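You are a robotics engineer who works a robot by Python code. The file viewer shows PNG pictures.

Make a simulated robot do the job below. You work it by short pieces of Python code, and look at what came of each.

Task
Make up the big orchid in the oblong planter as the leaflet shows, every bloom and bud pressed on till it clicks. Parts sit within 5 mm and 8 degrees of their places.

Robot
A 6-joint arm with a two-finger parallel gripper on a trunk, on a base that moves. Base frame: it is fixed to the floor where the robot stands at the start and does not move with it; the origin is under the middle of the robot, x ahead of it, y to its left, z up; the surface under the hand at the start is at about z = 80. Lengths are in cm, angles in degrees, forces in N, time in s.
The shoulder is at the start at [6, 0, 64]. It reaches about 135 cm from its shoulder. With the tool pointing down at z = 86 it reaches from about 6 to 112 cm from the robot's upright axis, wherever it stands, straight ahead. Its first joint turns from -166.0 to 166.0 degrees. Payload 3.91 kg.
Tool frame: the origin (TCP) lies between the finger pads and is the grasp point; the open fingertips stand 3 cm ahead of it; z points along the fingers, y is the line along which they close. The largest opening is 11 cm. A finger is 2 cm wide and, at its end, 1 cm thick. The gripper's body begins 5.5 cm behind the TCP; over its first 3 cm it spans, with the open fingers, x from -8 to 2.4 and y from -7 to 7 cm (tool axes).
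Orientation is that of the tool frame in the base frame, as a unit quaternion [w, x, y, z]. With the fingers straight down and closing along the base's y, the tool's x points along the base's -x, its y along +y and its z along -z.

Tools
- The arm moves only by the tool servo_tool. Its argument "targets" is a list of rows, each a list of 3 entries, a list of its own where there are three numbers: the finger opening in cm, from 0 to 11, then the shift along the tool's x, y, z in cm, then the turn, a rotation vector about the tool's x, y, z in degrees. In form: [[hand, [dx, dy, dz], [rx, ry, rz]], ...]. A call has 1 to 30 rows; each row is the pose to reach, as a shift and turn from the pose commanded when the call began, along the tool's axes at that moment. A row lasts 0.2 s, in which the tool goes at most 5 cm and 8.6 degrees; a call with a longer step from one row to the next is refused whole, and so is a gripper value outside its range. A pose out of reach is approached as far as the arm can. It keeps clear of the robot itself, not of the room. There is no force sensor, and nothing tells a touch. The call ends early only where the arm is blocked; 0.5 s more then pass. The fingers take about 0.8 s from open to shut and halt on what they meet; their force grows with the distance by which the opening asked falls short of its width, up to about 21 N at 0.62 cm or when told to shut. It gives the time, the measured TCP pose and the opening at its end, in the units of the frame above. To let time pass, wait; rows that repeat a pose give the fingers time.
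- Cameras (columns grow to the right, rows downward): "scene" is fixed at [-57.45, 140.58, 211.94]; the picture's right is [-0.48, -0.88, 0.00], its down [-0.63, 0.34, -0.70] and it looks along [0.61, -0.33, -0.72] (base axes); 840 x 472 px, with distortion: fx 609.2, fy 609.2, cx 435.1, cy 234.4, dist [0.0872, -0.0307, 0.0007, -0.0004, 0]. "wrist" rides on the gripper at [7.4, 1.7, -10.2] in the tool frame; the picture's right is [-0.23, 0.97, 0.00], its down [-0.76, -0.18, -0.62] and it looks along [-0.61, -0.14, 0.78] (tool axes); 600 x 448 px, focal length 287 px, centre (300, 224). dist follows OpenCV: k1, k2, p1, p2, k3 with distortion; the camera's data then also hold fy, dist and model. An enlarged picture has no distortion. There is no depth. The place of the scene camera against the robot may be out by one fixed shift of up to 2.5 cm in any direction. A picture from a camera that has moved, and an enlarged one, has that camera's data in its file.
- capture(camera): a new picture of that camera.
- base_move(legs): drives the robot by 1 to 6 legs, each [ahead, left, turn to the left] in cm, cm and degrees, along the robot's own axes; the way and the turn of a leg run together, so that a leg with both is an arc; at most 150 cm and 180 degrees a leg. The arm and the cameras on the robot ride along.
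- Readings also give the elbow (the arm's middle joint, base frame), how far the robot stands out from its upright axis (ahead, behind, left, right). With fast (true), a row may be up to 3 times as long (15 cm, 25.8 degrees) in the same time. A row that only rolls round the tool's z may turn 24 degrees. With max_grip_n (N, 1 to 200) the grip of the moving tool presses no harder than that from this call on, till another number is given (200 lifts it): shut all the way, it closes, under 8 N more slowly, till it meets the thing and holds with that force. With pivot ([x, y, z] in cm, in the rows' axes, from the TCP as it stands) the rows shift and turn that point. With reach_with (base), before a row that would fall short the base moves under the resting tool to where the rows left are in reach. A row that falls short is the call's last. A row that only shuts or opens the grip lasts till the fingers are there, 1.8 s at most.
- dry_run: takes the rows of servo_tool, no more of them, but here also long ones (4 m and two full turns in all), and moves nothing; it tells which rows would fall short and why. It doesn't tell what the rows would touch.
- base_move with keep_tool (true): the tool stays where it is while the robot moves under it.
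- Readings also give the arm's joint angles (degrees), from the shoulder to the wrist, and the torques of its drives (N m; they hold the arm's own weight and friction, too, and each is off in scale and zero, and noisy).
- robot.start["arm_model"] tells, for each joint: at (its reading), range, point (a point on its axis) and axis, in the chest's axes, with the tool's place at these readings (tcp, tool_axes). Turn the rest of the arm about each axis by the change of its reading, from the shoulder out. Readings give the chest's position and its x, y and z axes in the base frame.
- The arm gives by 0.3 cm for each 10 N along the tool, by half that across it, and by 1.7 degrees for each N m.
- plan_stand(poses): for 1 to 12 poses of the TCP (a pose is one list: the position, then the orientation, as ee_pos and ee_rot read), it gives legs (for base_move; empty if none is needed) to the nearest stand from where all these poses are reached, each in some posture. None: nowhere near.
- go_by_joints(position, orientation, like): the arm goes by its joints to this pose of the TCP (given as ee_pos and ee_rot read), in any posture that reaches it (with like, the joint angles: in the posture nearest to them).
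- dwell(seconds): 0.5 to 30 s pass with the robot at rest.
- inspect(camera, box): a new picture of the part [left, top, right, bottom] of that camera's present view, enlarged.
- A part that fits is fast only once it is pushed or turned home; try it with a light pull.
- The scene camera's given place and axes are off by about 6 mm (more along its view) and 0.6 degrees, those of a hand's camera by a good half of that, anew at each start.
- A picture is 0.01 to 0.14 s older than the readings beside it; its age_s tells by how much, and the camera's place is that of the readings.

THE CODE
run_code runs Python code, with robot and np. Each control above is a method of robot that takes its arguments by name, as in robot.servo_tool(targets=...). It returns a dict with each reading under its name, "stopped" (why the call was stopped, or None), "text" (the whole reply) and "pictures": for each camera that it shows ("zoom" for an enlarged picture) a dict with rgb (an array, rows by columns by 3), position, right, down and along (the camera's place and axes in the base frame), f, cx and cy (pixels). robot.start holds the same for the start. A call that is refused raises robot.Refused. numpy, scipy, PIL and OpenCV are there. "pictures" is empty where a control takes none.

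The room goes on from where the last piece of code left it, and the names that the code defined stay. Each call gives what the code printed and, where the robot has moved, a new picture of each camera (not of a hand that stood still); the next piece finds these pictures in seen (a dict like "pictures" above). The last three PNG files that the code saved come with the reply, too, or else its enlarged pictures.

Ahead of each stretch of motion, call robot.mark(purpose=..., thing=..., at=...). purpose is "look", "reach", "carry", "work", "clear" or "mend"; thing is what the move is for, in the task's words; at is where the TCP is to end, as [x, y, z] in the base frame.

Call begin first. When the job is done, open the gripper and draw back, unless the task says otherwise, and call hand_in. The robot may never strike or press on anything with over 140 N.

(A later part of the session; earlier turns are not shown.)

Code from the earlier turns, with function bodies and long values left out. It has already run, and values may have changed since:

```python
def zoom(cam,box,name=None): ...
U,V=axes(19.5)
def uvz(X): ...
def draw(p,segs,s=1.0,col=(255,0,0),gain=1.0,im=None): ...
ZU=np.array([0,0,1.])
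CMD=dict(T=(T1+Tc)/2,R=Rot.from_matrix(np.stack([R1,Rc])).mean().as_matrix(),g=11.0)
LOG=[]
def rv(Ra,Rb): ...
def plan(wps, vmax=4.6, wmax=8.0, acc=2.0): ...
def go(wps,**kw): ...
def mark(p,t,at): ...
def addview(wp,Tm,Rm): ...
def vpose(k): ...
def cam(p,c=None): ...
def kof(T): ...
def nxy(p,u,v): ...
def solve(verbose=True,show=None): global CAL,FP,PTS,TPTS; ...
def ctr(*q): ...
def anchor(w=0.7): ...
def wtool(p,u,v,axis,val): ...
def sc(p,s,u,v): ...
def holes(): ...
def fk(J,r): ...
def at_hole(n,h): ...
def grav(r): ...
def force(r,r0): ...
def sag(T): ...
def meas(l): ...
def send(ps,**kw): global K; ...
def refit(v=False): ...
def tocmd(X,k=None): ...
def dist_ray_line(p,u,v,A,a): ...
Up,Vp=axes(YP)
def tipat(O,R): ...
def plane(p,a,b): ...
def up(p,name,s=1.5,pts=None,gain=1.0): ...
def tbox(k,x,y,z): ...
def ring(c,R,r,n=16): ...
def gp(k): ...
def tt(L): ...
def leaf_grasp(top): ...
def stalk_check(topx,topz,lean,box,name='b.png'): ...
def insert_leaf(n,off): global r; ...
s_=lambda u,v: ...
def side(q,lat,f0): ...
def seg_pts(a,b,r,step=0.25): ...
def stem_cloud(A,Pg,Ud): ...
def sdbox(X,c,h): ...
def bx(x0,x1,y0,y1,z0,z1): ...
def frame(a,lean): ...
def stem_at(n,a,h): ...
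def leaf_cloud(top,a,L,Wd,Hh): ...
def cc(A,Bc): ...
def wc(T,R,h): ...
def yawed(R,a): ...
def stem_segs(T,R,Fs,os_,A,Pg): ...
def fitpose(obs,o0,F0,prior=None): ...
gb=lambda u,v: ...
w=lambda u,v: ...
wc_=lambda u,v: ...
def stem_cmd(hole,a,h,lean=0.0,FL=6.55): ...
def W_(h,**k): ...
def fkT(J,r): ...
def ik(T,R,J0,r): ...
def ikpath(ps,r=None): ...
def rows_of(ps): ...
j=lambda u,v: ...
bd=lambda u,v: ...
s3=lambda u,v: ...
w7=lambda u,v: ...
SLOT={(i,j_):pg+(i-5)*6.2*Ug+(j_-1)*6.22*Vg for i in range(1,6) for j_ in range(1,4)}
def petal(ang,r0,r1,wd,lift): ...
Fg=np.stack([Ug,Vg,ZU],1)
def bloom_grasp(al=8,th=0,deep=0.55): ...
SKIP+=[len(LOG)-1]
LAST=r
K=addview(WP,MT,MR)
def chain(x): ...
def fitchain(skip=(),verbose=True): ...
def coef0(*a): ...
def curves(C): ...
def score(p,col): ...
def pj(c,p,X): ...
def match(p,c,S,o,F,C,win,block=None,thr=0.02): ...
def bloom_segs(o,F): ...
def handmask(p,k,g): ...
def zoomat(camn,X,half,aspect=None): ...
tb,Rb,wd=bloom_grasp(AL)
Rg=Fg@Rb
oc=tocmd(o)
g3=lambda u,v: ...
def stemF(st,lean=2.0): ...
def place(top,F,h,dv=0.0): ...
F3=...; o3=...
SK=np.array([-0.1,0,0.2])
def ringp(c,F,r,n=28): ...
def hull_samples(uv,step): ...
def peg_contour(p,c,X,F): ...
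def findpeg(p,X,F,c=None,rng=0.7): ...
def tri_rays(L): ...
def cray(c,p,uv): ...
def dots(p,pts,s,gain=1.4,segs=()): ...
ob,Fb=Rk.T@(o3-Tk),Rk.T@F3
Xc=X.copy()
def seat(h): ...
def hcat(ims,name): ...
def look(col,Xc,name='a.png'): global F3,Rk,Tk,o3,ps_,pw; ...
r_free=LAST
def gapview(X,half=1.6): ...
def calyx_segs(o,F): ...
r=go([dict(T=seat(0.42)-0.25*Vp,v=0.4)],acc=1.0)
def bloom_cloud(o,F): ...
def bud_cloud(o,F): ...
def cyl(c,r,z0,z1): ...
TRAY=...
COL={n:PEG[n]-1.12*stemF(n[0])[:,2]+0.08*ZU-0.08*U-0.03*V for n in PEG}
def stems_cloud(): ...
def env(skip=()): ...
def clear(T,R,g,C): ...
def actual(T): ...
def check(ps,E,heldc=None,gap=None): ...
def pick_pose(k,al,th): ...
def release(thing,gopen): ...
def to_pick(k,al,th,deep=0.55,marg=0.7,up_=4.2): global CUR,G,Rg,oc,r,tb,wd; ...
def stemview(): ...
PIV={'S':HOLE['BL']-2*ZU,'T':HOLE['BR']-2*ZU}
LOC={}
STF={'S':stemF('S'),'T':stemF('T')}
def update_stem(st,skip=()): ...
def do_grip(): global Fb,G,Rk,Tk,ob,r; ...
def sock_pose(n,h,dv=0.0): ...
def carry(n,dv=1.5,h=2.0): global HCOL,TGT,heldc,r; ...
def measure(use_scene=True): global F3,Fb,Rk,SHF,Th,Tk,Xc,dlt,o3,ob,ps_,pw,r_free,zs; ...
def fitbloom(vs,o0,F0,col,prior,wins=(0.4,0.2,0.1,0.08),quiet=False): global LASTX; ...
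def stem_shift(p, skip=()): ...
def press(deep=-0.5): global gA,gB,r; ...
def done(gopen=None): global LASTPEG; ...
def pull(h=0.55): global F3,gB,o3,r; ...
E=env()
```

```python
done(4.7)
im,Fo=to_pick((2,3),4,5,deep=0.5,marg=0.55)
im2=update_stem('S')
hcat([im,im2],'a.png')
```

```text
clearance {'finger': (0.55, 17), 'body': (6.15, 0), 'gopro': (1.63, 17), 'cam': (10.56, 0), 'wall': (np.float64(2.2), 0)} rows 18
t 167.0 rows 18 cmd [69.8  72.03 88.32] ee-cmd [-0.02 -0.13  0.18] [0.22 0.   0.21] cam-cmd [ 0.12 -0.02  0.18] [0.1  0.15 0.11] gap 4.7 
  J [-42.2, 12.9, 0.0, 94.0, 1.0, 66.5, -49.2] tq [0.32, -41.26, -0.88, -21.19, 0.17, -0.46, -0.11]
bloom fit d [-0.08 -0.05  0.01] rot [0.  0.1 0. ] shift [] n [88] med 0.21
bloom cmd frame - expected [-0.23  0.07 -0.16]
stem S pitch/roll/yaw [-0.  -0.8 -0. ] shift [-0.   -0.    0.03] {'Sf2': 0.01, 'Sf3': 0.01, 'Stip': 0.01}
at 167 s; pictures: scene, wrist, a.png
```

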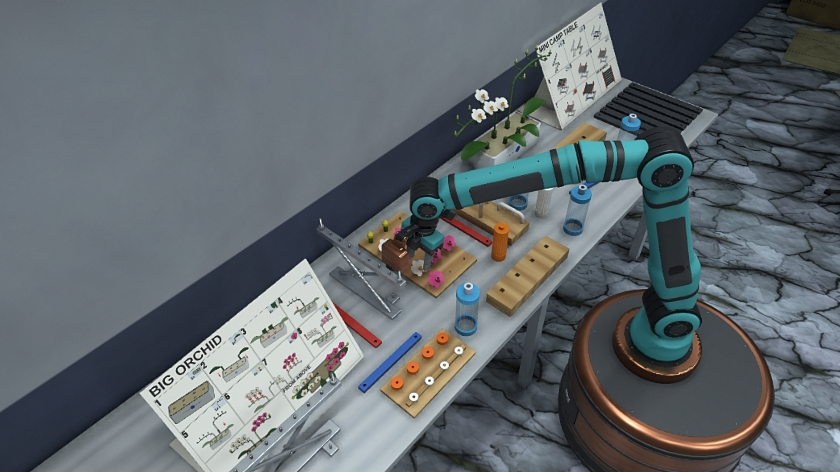

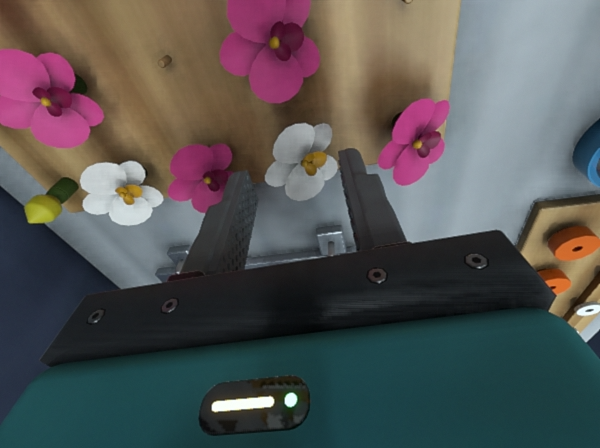

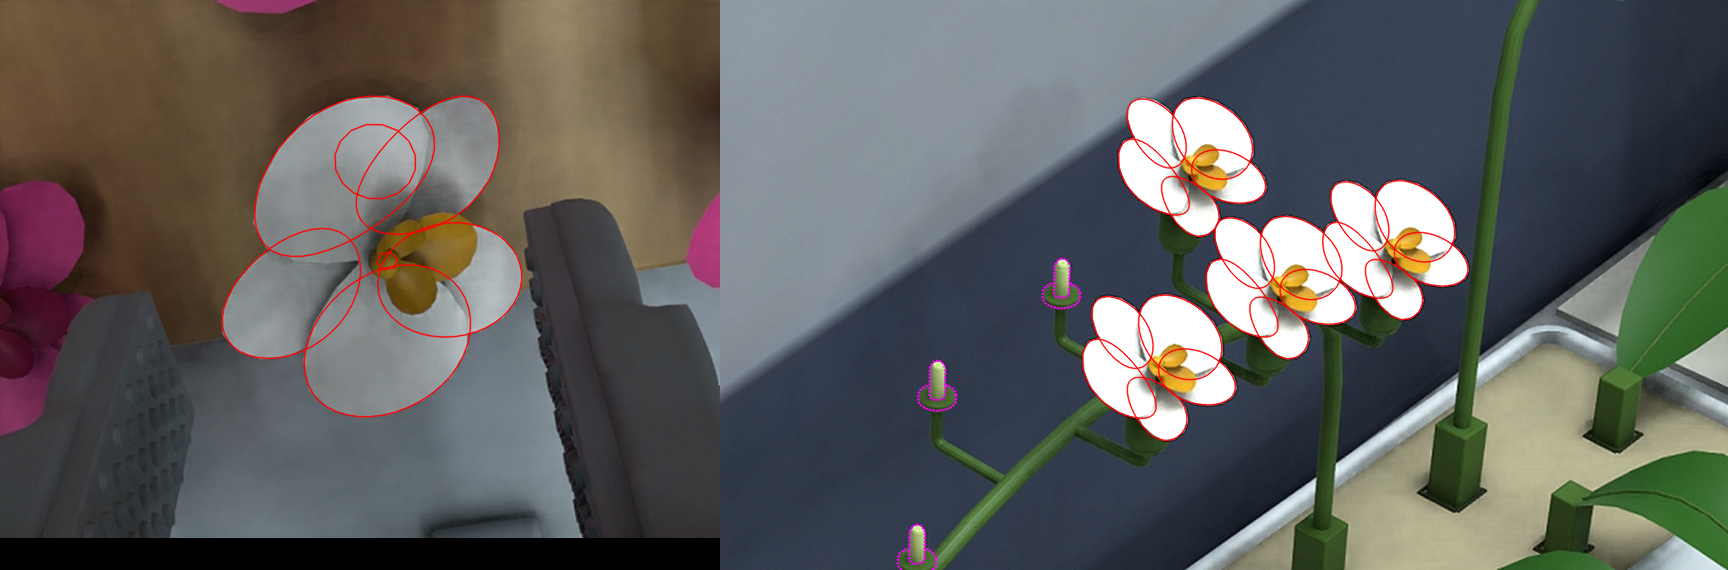

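```python
Gt=oc+Fg@tb
check(plan([dict(T=Gt,v=1.3)]),env([CUR]))
p=zoom('scene',[350,215,450,300]);hcat([up(p,None,1.0)],'a.png')
```

```text
clearance {'finger': (-0.04, 2), 'body': (5.49, 2), 'gopro': (1.53, 2), 'cam': (9.21, 2), 'wall': (np.float64(23.2), 0)} rows 3
at 167 s; pictures: a.png
```

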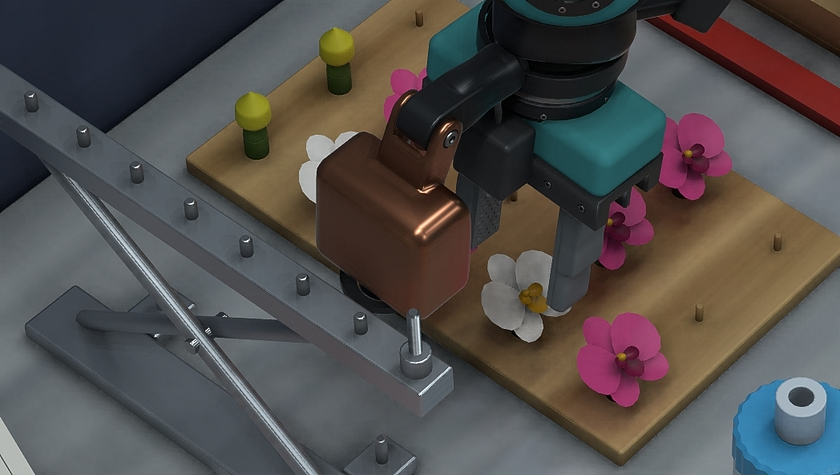

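```python
def nb_check(ks):
    off=vpose(K)[0]-CMD['T'];Gt=oc+Fg@tb;ims=[]
    for k in ks:
        if k not in TRAY or TRAY[k]=='b': continue
        p=zoomat('wrist',SLOT[k]+3*ZU,3.4);o,F=fitbloom([(p,handmask(p,K,LAST['finger_gap']),1e-3)],SLOT[k],Fg,TRAY[k],[.3,.3,.08,.4,.4,1.5])
        C=bloom_cloud(o,F);ims.append(draw(p,bloom_segs(o,F),0.8,gain=1.3))
        print(k,uvz(o-SLOT[k]),[clear(CMD['T']+(Gt-CMD['T'])*s+off,Rg,CMD['g'],C)['finger'] for s in (.3,.6,.8,1)])
    C=bloom_cloud(oc+off,Fg);print('own',[clear(CMD['T']+(Gt-CMD['T'])*s+off,Rg,CMD['g'],C)['finger'] for s in (.1,.3,.6,.8,1)])
    return ims
hcat(nb_check([(1,3),(3,3)]),'a.png')
```

```text
bloom fit d [-0.11 -0.03 -0.05] rot [0.1 0.3 0.2] shift [] n [85] med 0.21
(1, 3) [-0.13 -0.02 -0.05] [0.81, 0.74, 0.57, 0.22]
bloom fit d [-0.05 -0.03  0.01] rot [-0.1  0.1 -0.1] shift [] n [60] med 0.2
(3, 3) [-0.05 -0.04  0.01] [2.0, 1.17, 0.74, 0.64]
own [0.58, 0.41, 0.34, 0.19, 0.24]
at 167 s; pictures: a.png
```

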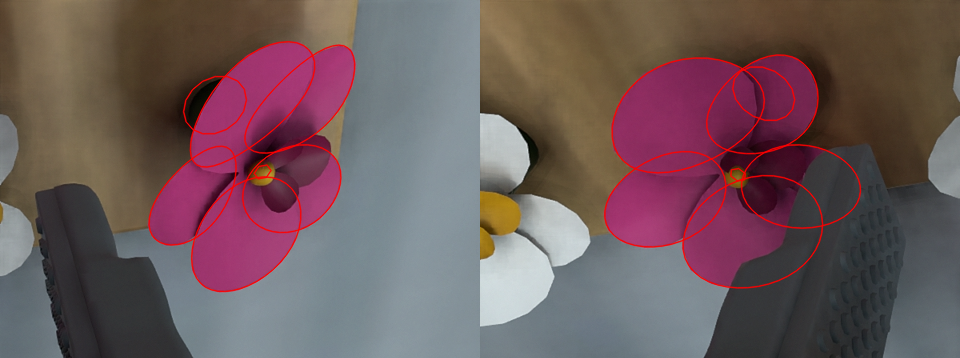

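```python
im=do_grip()
hcat([im],'a.png')
```

```text
t 169.3 rows 4 cmd [69.77 72.35 85.27] ee-cmd [-0.07 -0.14  0.09] [ 0.32 -0.06  0.28] cam-cmd [-0.12 -0.09  0.03] [0.2  0.07 0.02] gap 3.95 
  J [-42.4, 13.7, 0.0, 96.5, 1.0, 63.1, -49.0] tq [0.3, -41.24, -0.38, -21.24, 0.2, -0.48, -0.1]
force [-1.1 -1.1  0.4] expected gap 4.03
bloom fit d [-0.22  0.01  0.04] rot [ 0.1 -2.6  0. ] shift [] n [60] med 0.22
at 169 s; pictures: scene, wrist, a.png
```

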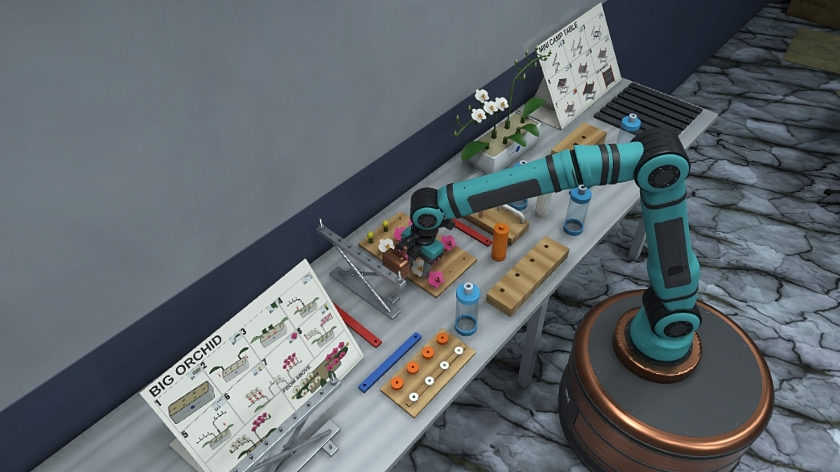

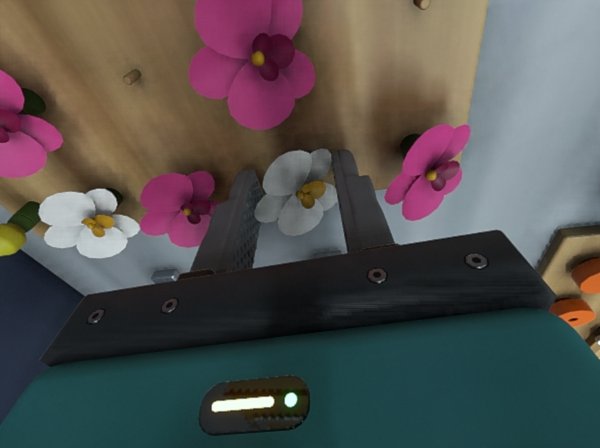

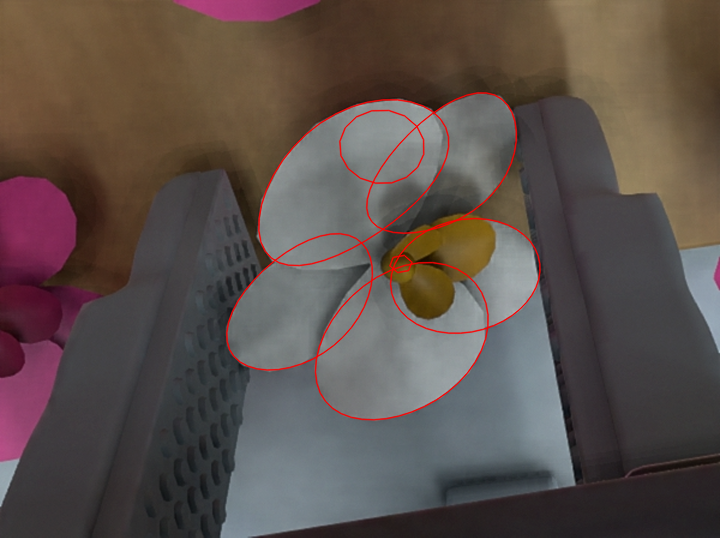

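```python
carry('Sf2');measure()
def press_check(): return check(plan([dict(T=seat(1.45),v=0.8,b=0.15),dict(T=seat(0),v=0.45)],acc=1.2),env(),None,LAST['finger_gap'])
press_check()
```

```text
clearance {'finger': (0.6, 15), 'body': (7.46, 0), 'gopro': (1.47, 0), 'cam': (11.11, 0), 'held': (1.4, 15), 'wall': (np.float64(2.1), 15)} rows 16
t 173.7 rows 17 cmd [ 90.9   28.42 108.99] ee-cmd [-0.06 -0.28  0.05] [0.12 0.11 0.25] cam-cmd [-0.01 -0.28 -0.01] [0.07 0.07 0.37] gap 3.97 
  J [-4.0, 15.5, 0.0, 68.9, 2.7, 92.6, -85.1] tq [-0.74, -43.99, -1.0, -20.62, 0.32, -0.43, -0.02]
bloom fit d [ 0.02  0.02 -0.02] rot [ 0.1 -0.1  0.1] shift [ 0.03 -0.04] n [50, 29] med 0.19
peg model [ 90.75  26.87 102.71] stereo [ 90.78  26.88 102.6 ] [0.0, 0.02] wrist+height [ 90.76  26.84 102.68] scene peg off [-0.5  2. ]
move [-0.22 -1.45 -2.13] misalign [ 0.1 -0.2 -0.2]
clearance {'finger': (0.59, 0), 'body': (6.55, 5), 'gopro': (6.83, 5), 'cam': (10.35, 5), 'wall': (np.float64(2.2), 0)} rows 6
at 174 s; pictures: scene, wrist, a.png
```

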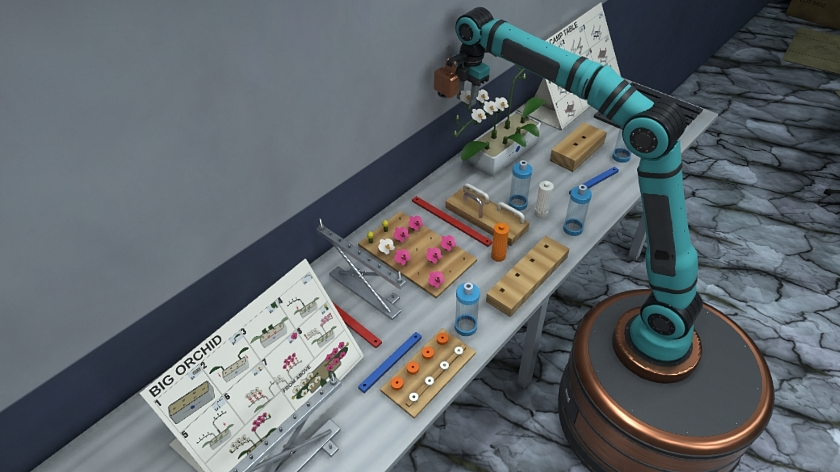

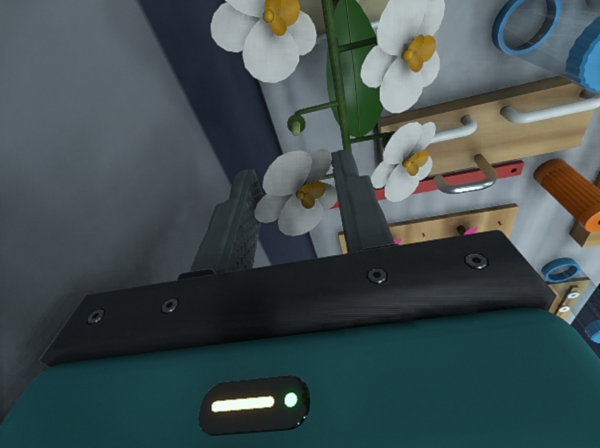

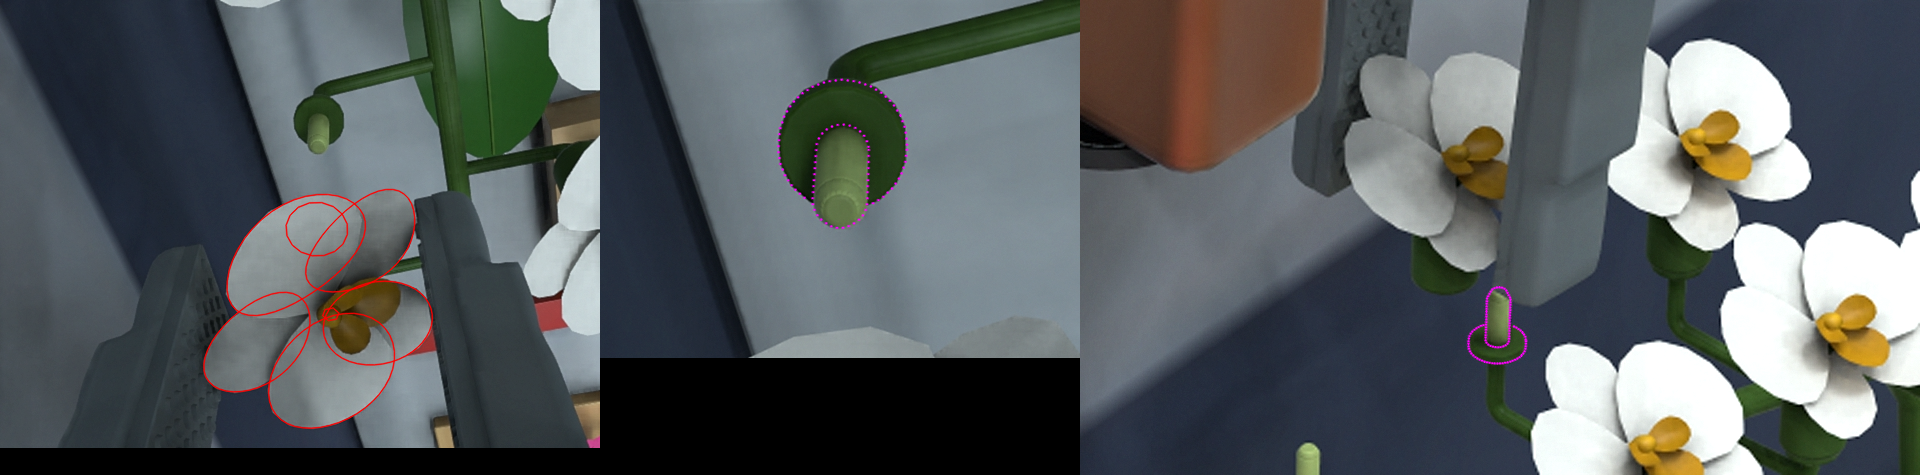

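```python
if press(): pull(0.5)
```

```text
engaged [-0.6  1.2 -0.7]
pressed [-2.8  3.7  9.5] give 0.52
pull [-3.4  0.4 -1.7]
pegs moved [('Sf3', [0.1, -0.19]), ('Stip', [0.11, -0.18])]
bloom fit d [-0.02 -0.04  0.05] rot [ 0.  -0.4  0.2] shift [] n [47] med 0.34
bloom vs stem [ 0.3 -0.6 -0.1] foot moved [-0.23  0.07  0.38]
at 177 s; pictures: scene, wrist, b.png
```

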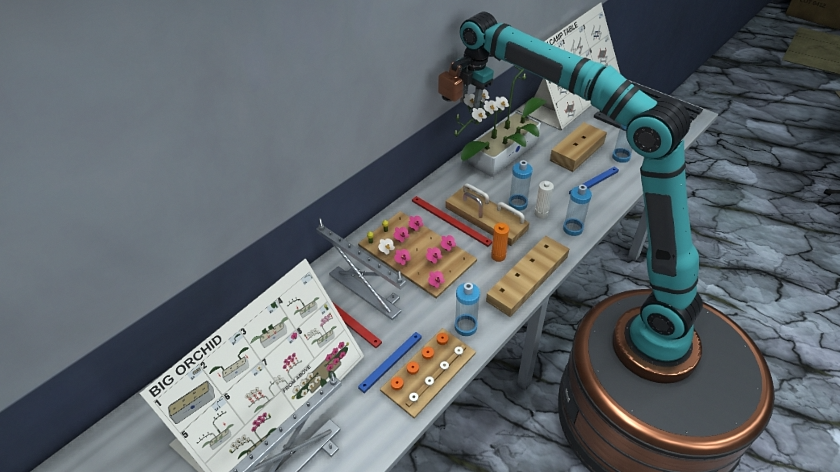

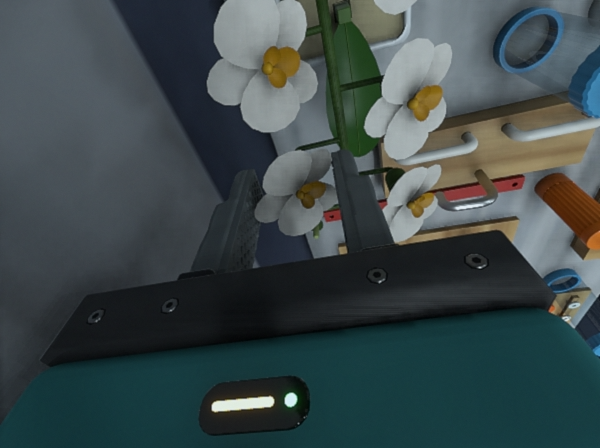

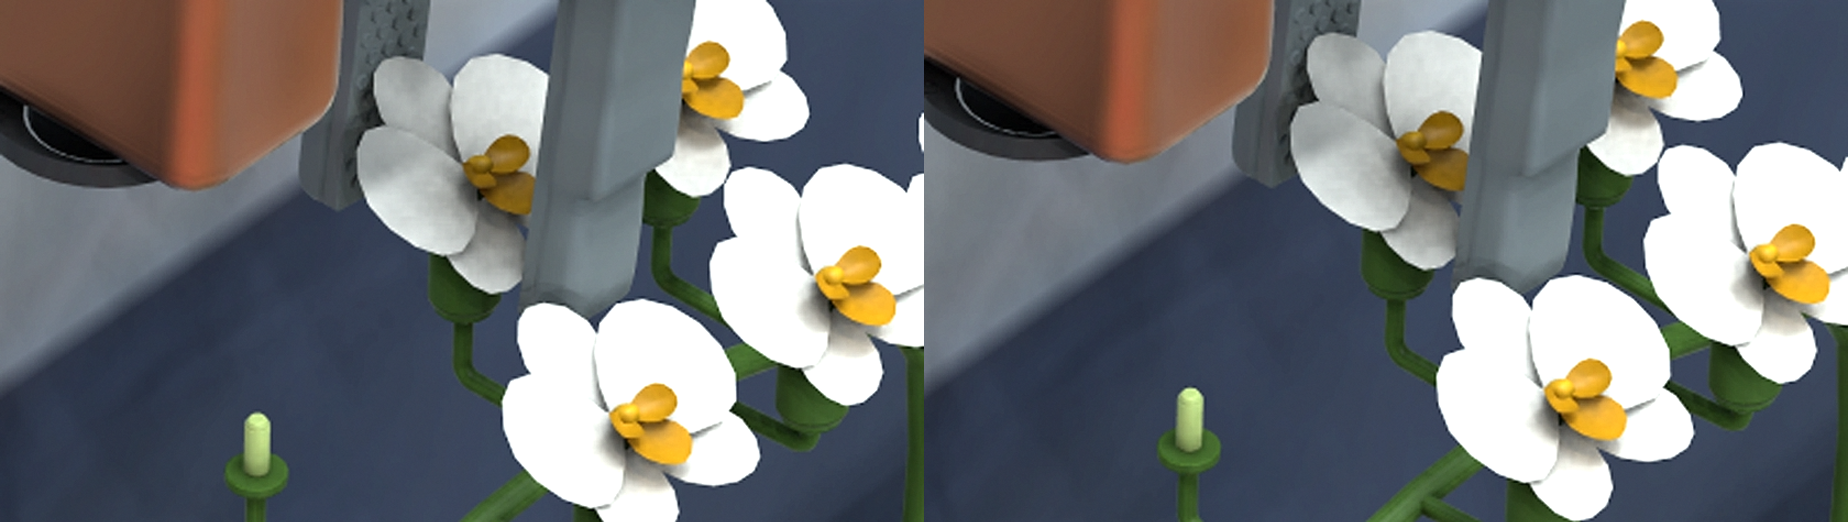

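```python
tb_,Rb_,wd_=bloom_grasp(4,5,0.5);print('at grasp',clear(SLOT[(4,3)]+Fg@tb_,Fg@Rb_,wd_+.55,env([(4,3)])))
print('open here',clear(actual(seat(-0.12)),CMD['R'],4.65,env()))
done(4.65)
im,Fo=to_pick((4,3),4,5,deep=0.5,marg=0.55)
im2=update_stem('S')
hcat([im,im2],'a.png');_=nb_check([(3,3)])
```

```text
at grasp {'finger': 0.2, 'body': 5.64, 'gopro': 1.79, 'cam': 9.3}
open here {'finger': 0.75, 'body': 6.43, 'gopro': 6.73, 'cam': 10.23}
clearance {'finger': (0.55, 16), 'body': (7.06, 0), 'gopro': (1.9, 16), 'cam': (10.85, 0), 'wall': (np.float64(2.3), 0)} rows 17
t 182.3 rows 17 cmd [82.2  72.27 88.32] ee-cmd [0.08 0.15 0.15] [ 0.19 -0.25  0.29] cam-cmd [0.12 0.05 0.13] [ 0.18 -0.31  0.31] gap 4.66 
  J [-36.4, 22.3, 0.0, 80.8, 2.0, 70.2, -55.1] tq [0.52, -50.5, -1.22, -21.72, 0.18, -0.47, -0.07]
bloom fit d [-0.05  0.06  0.06] rot [0.  0.2 0.1] shift [] n [84] med 0.23
bloom cmd frame - expected [-0.26 -0.   -0.08]
stem S pitch/roll/yaw [-0.  -1.3  0. ] shift [-0.01 -0.01  0.03] {'Sf3': 0.02, 'Stip': 0.02}
bloom fit d [-0.09  0.06  0.02] rot [0.1 0.3 0.2] shift [] n [86] med 0.22
(3, 3) [-0.1   0.06  0.02] [0.83, 0.75, 0.53, 0.22]
own [0.56, 0.43, 0.35, 0.19, 0.24]
at 182 s; pictures: scene, wrist, a.png
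```

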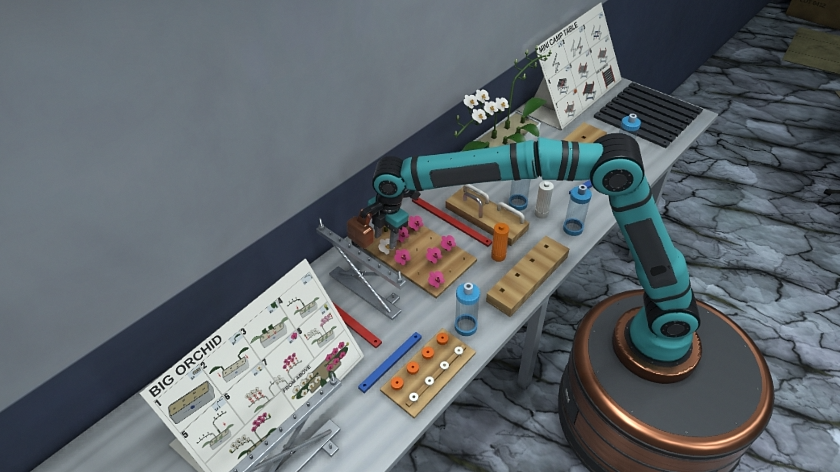

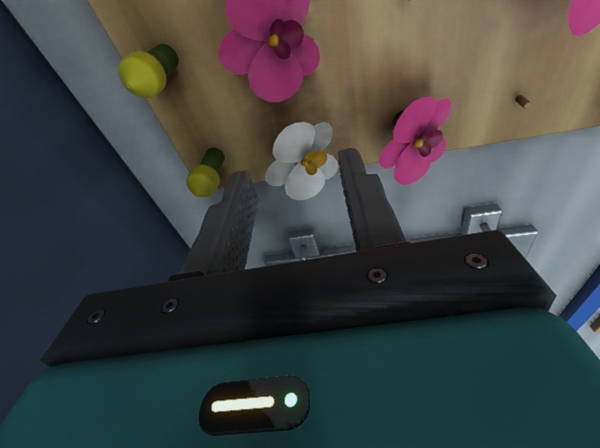

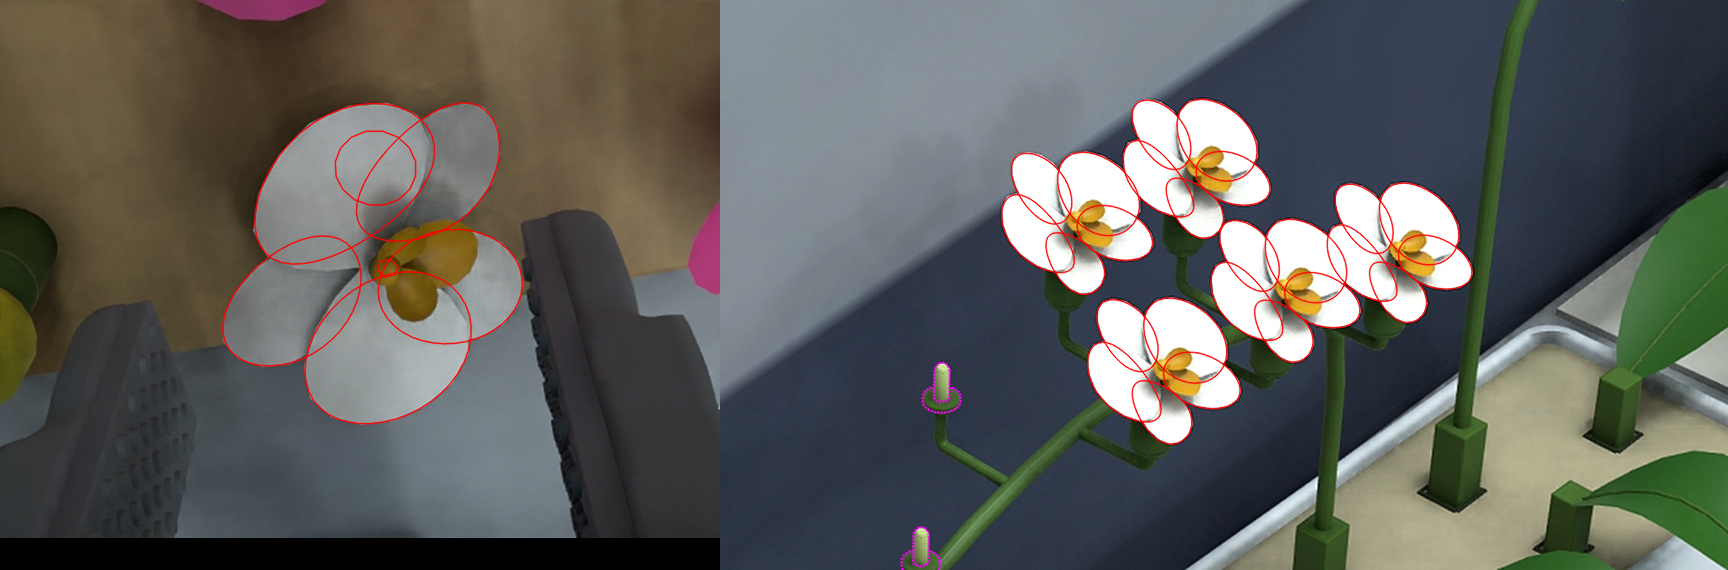

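```python
def lagfix():
    global oc
    e=uvz(vpose(K)[0]-CMD['T']);d=0.8*(e[0]+0.05);oc=oc+d*U;print('lag fix',round(d,2))
lagfix()
im=do_grip()
hcat([im],'a.png')
```

```text
lag fix 0.12
t 184.2 rows 4 cmd [82.25 72.52 85.36] ee-cmd [0.16 0.06 0.01] [-0.   -0.12  0.29] cam-cmd [ 0.09 -0.01 -0.07] [-0.08 -0.13  0.21] gap 4.01 
  J [-36.6, 23.0, 0.0, 82.8, 2.0, 67.7, -55.0] tq [0.45, -51.71, -1.24, -22.01, 0.14, -0.49, -0.14]
force [ 0.  -0.1 -0.8] expected gap 4.03
bloom fit d [ 0.09  0.   -0.05] rot [-0.1 -0.8  0. ] shift [] n [63] med 0.28
at 184 s; pictures: scene, wrist, a.png
```

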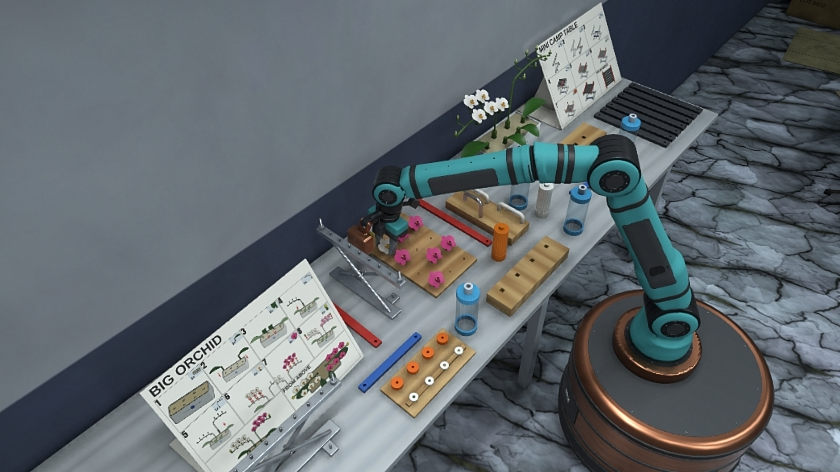

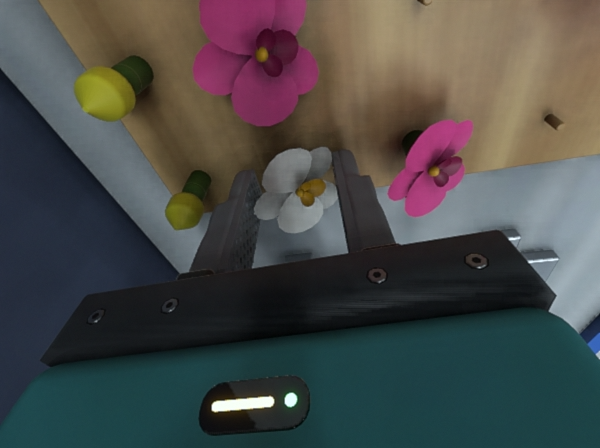

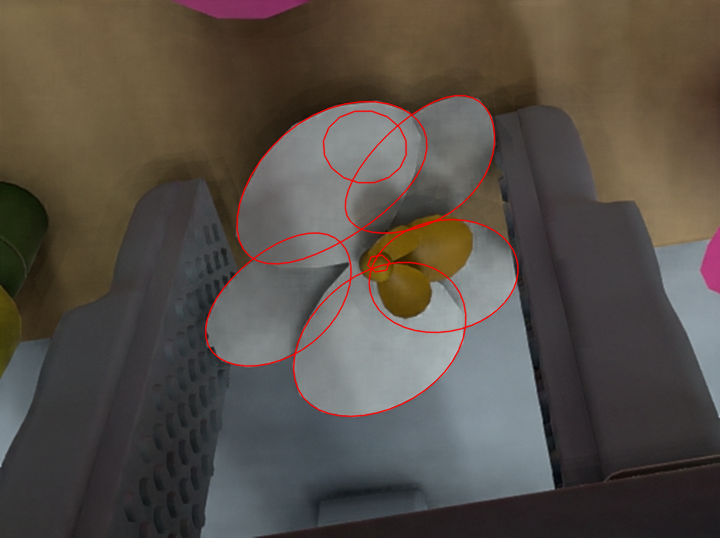

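```python
BV={k:[zoomat('wrist',SLOT[k]+Fg@SK+2.2*ZU,2.8)] for k in [(5,2),(5,3)]}
carry('Sf3');measure();press_check()
for k in BV: BV[k].append(zoomat('scene',SLOT[k]+Fg@SK+2.0*ZU,3.0))
hcat([up(BV[k][i],None,0.55,gain=1.3) for k in BV for i in (0,1)],'c.png')
```

```text
clearance {'finger': (0.96, 0), 'body': (7.39, 0), 'gopro': (1.8, 0), 'cam': (10.7, 14), 'held': (1.4, 14), 'wall': (np.float64(2.6), 14)} rows 15
t 188.0 rows 16 cmd [ 90.67  34.04 108.37] ee-cmd [-0.27 -0.27  0.08] [0.2  0.04 0.09] cam-cmd [-0.34 -0.26  0.08] [0.02 0.07 0.11] gap 4.01 
  J [-8.2, 14.8, 0.0, 70.5, 2.4, 89.5, -81.2] tq [-0.21, -43.24, -1.01, -20.79, 0.23, -0.43, -0.05]
bloom fit d [-0.   -0.01  0.02] rot [-0.3 -0.   0.2] shift [-0.04 -0.09] n [52, 27] med 0.22
peg model [ 90.62  32.42 102.01] stereo [ 90.53  32.46 101.93] [0.0, 0.02] wrist+height [ 90.53  32.46 101.94] scene peg off [-1.   0.8]
move [-0.01 -1.37 -2.2 ] misalign [-0.4 -0.1  0.1]
clearance {'finger': (0.85, 5), 'body': (5.37, 5), 'gopro': (9.51, 5), 'cam': (8.76, 5), 'wall': (np.float64(2.6), 0)} rows 6
at 188 s; pictures: scene, wrist, a.png, c.png
```

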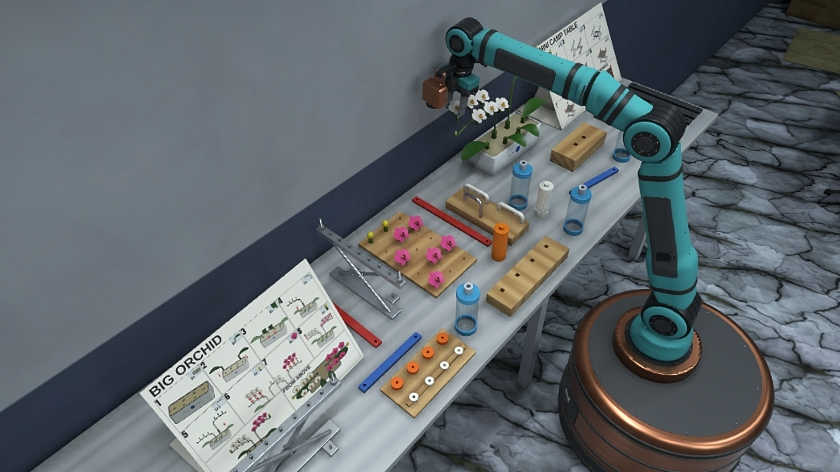

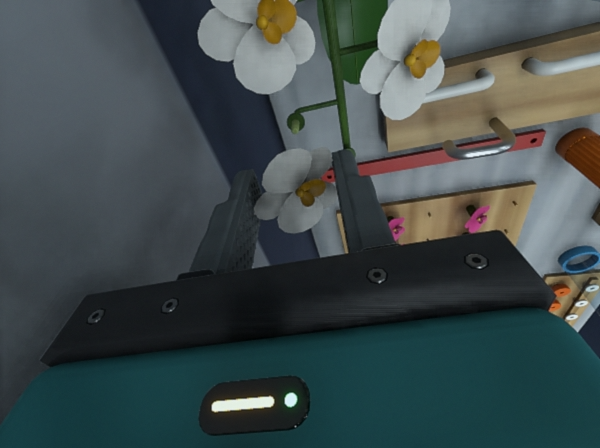

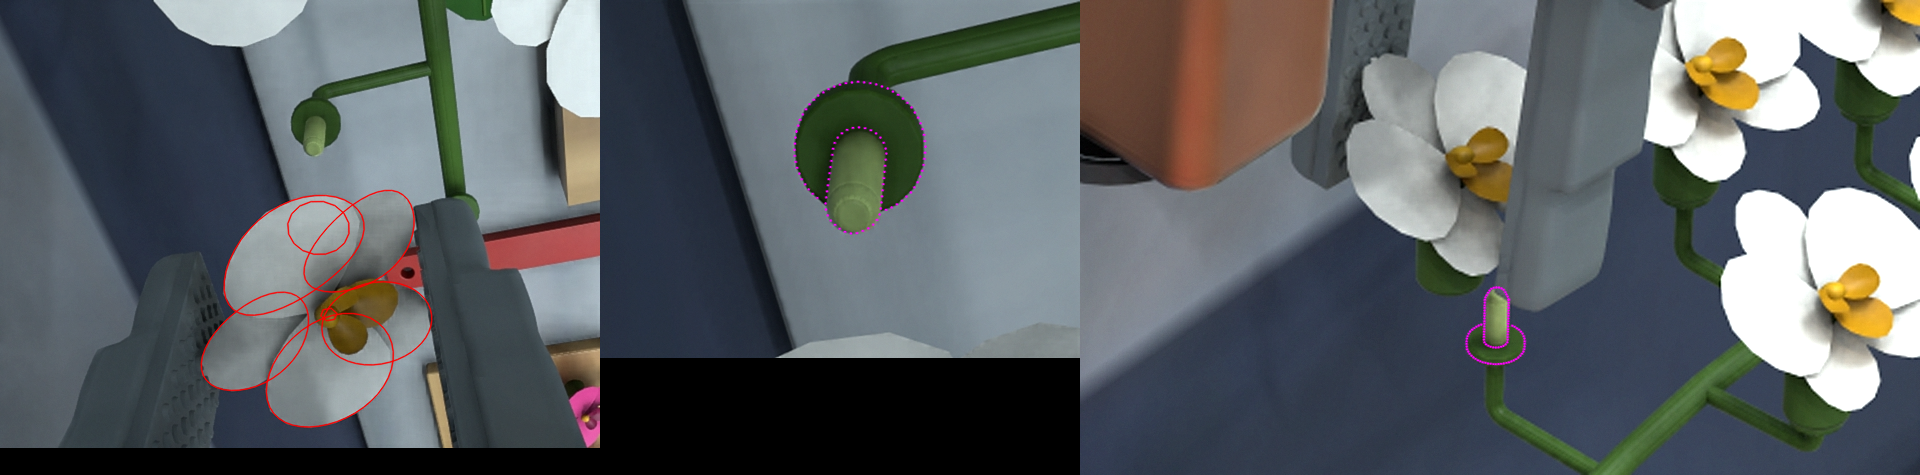

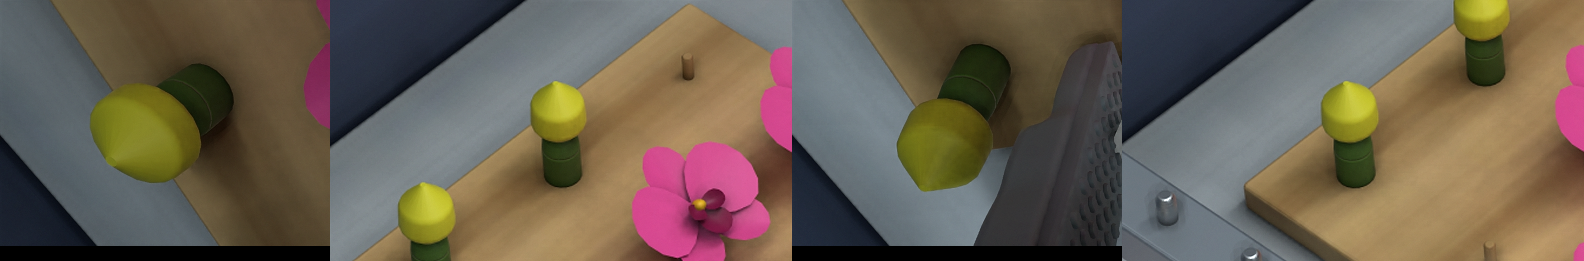

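```python
if press(-0.45): pull(0.5)
```

```text
engaged [ 0.8 -0.1 -0.5]
pressed [-2.4  3.2  6.9] give 0.33
pull [-1.8 -1.2 -2.8]
pegs moved [('Stip', [-0.17, -0.3])]
bloom fit d [ 0.01  0.01 -0.02] rot [ 0.2 -0.6  0.1] shift [] n [49] med 0.44
bloom vs stem [-0.1 -0.6  0.1] foot moved [0.14 0.1  0.46]
at 192 s; pictures: scene, wrist, b.png
```

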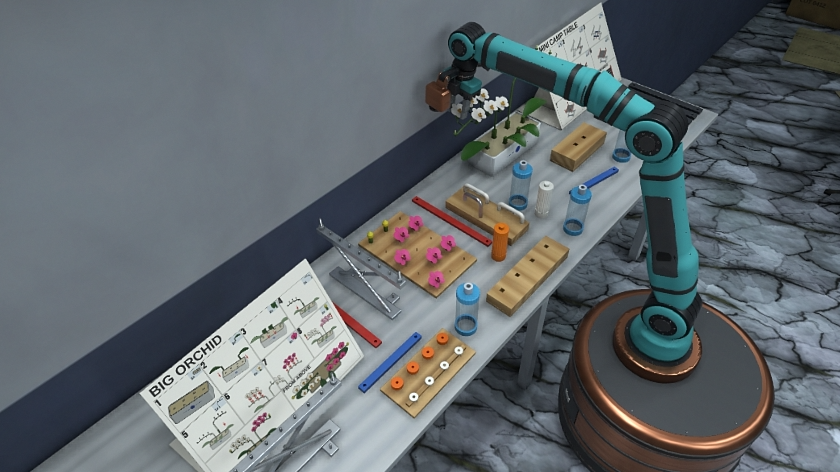

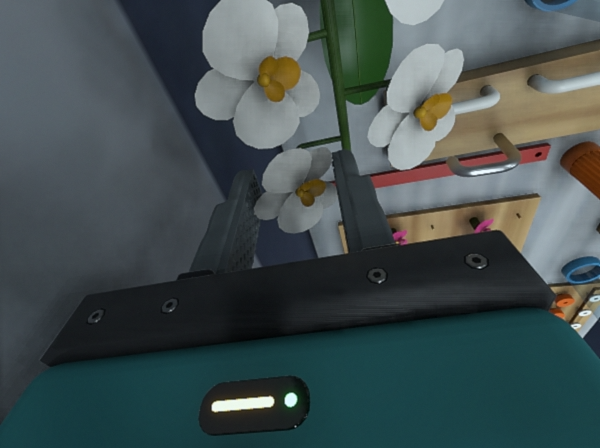

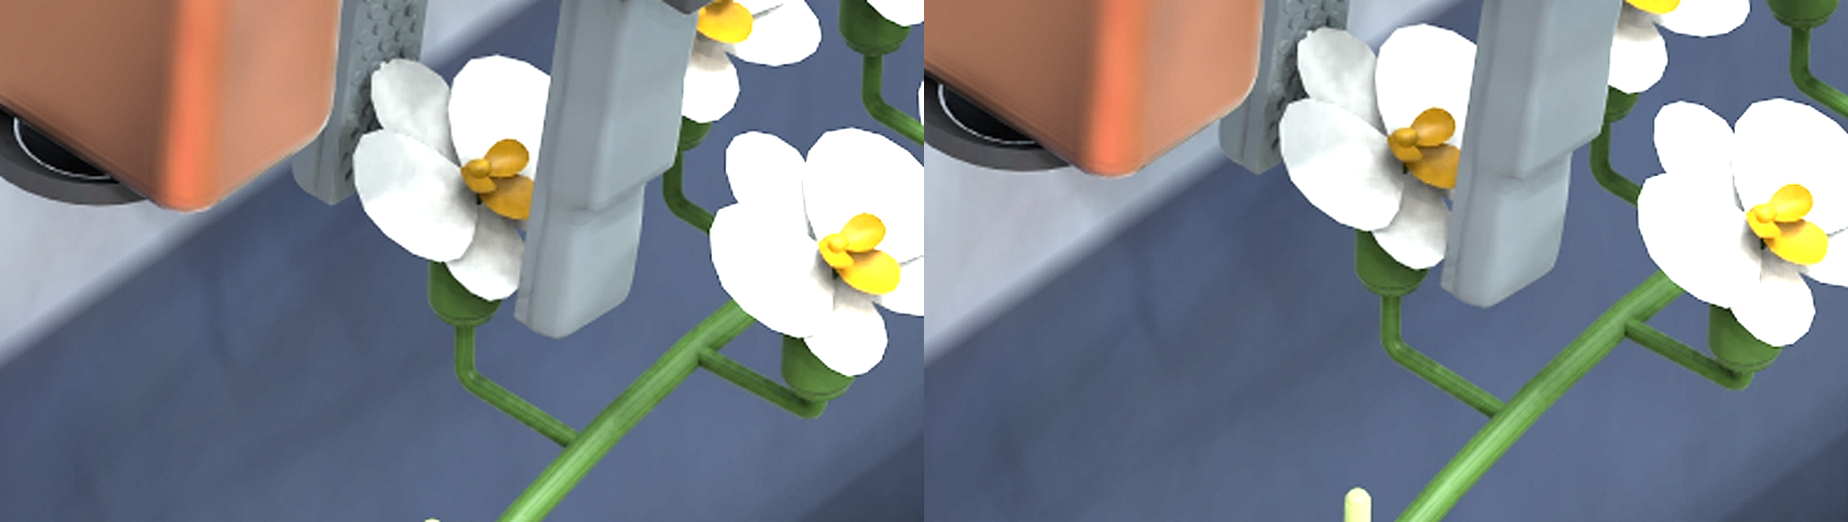

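```python
def release(thing,gopen):
    st=TGT[0];nom=PIV[st]+stemF(st)@LOC[TGT]
    foot=vpose(K)[0]+vpose(K)[1]@(ob+Fb@(SK if HCOL!='b' else np.zeros(3)))
    du=float(np.clip((nom-COL[TGT])@U-(foot-Xc)@U,-.35,.35));print('upright shift',round(du,2))
    T=seat(-0.12)+du*U;mark('clear',thing,T+4*ZU)
    send([(T,CMD['R'],0),(T,CMD['R'],gopen)],quiet=True);SKIP.append(len(LOG)-1)
done(4.8)
im,Fo=to_pick((2,1),8,0)
im2=update_stem('S');im3=update_stem('T')
hcat([im,im2],'a.png');hcat([im3],'b.png')
```

```text
upright shift 0.29
clearance {'finger': (0.8, 13), 'body': (5.69, 13), 'gopro': (6.52, 13), 'cam': (7.34, 13), 'wall': (np.float64(2.3), 0)} rows 14
t 195.5 rows 14 cmd [69.71 60.05 88.41] ee-cmd [0.04 0.02 0.  ] [0.05 0.16 0.26] cam-cmd [ 0.14  0.05 -0.01] [-0.01  0.21  0.27] gap 4.9 
  J [-36.4, 5.8, 0.0, 103.2, -5.4, 64.4, -52.3] tq [0.66, -33.72, -1.06, -20.92, 0.06, -0.62, -0.16]
bloom fit d [ 0.04  0.06 -0.05] rot [ 0.  -0.   0.1] shift [] n [90] med 0.19
bloom cmd frame - expected [-0.15  0.06 -0.05]
stem S pitch/roll/yaw [-0.  -1.1 -0.1] shift [-0.   -0.    0.03] {'Stip': 0.02}
stem T pitch/roll/yaw [ 0. -0. -0.] shift [ 0. -0. -0.] {'Tb1': 0.0, 'Tb2': 0.0, 'Tb3': 0.01, 'Tf1': 0.01, 'Tf2': 0.0, 'Tf3': 0.01, 'Ttip': 0.01}
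at 196 s; pictures: scene, wrist, a.png, b.png
```

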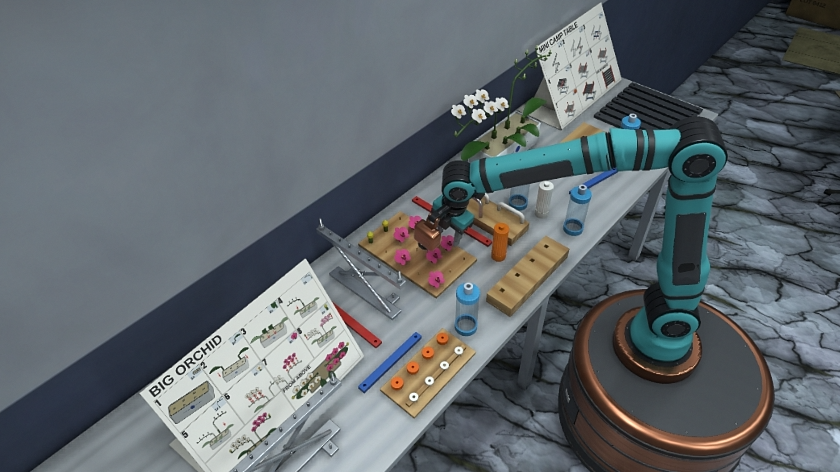

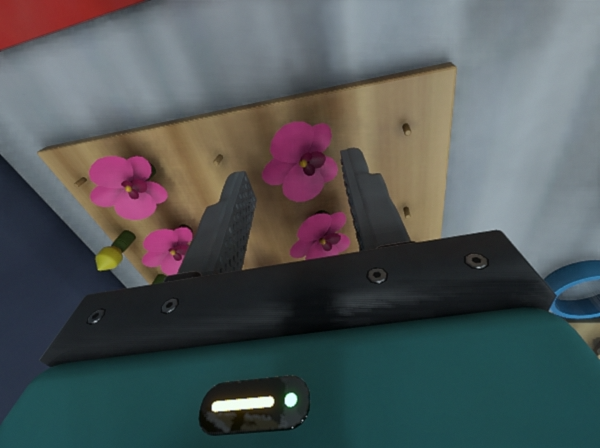

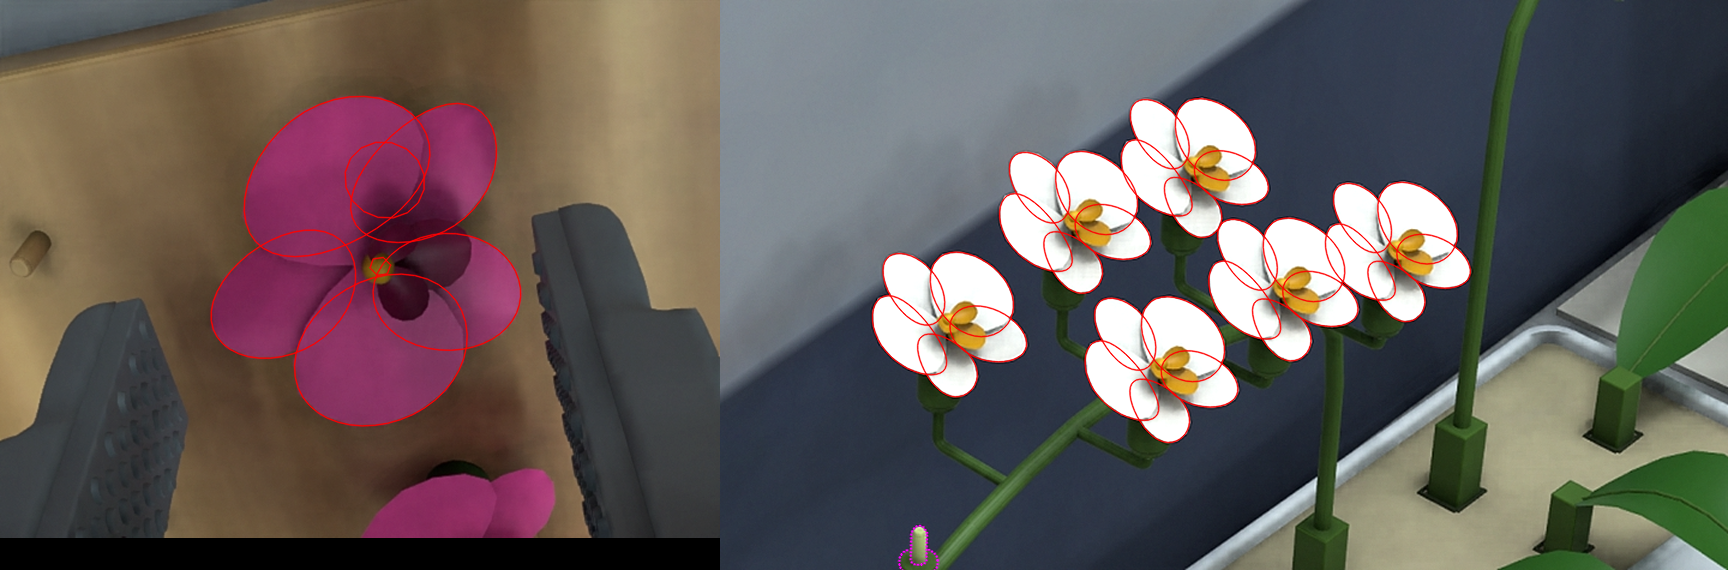

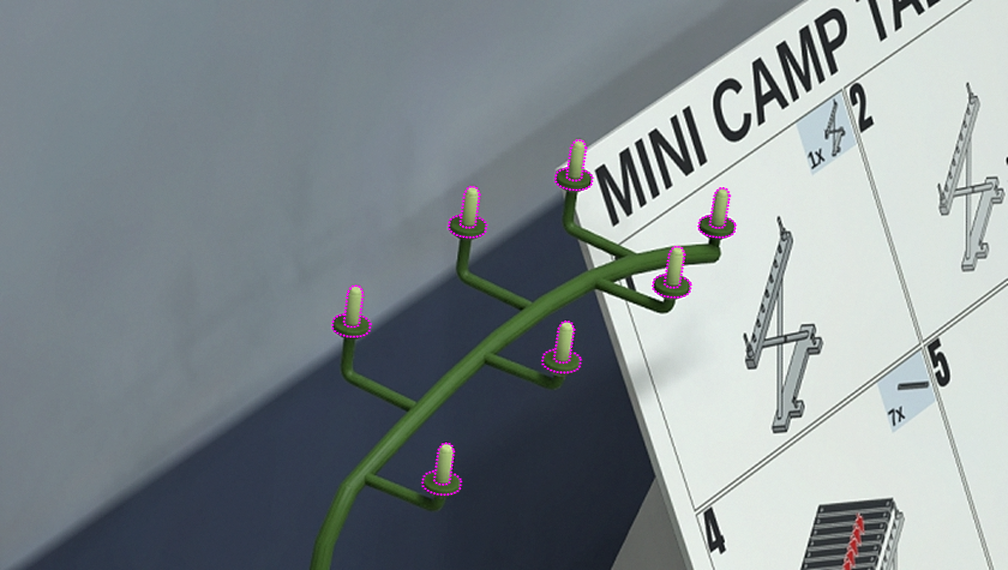

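```python
lagfix()
im=do_grip()
hcat([im],'a.png')
```

```text
lag fix 0.11
t 197.4 rows 4 cmd [70.07 60.13 85.49] ee-cmd [ 0.04 -0.01  0.09] [0.05 0.16 0.26] cam-cmd [ 0.02 -0.01  0.12] [0.06 0.21 0.19] gap 4.2 
  J [-36.3, 6.9, 0.0, 105.0, -5.5, 61.5, -52.1] tq [0.14, -34.37, -1.12, -21.53, 0.0, -0.49, -0.05]
force [-1.3 -1.8 -0.2] expected gap 4.15
bloom fit d [0.09 0.01 0.09] rot [ 0.1  2.1 -0. ] shift [] n [63] med 0.05
at 197 s; pictures: scene, wrist, a.png
```

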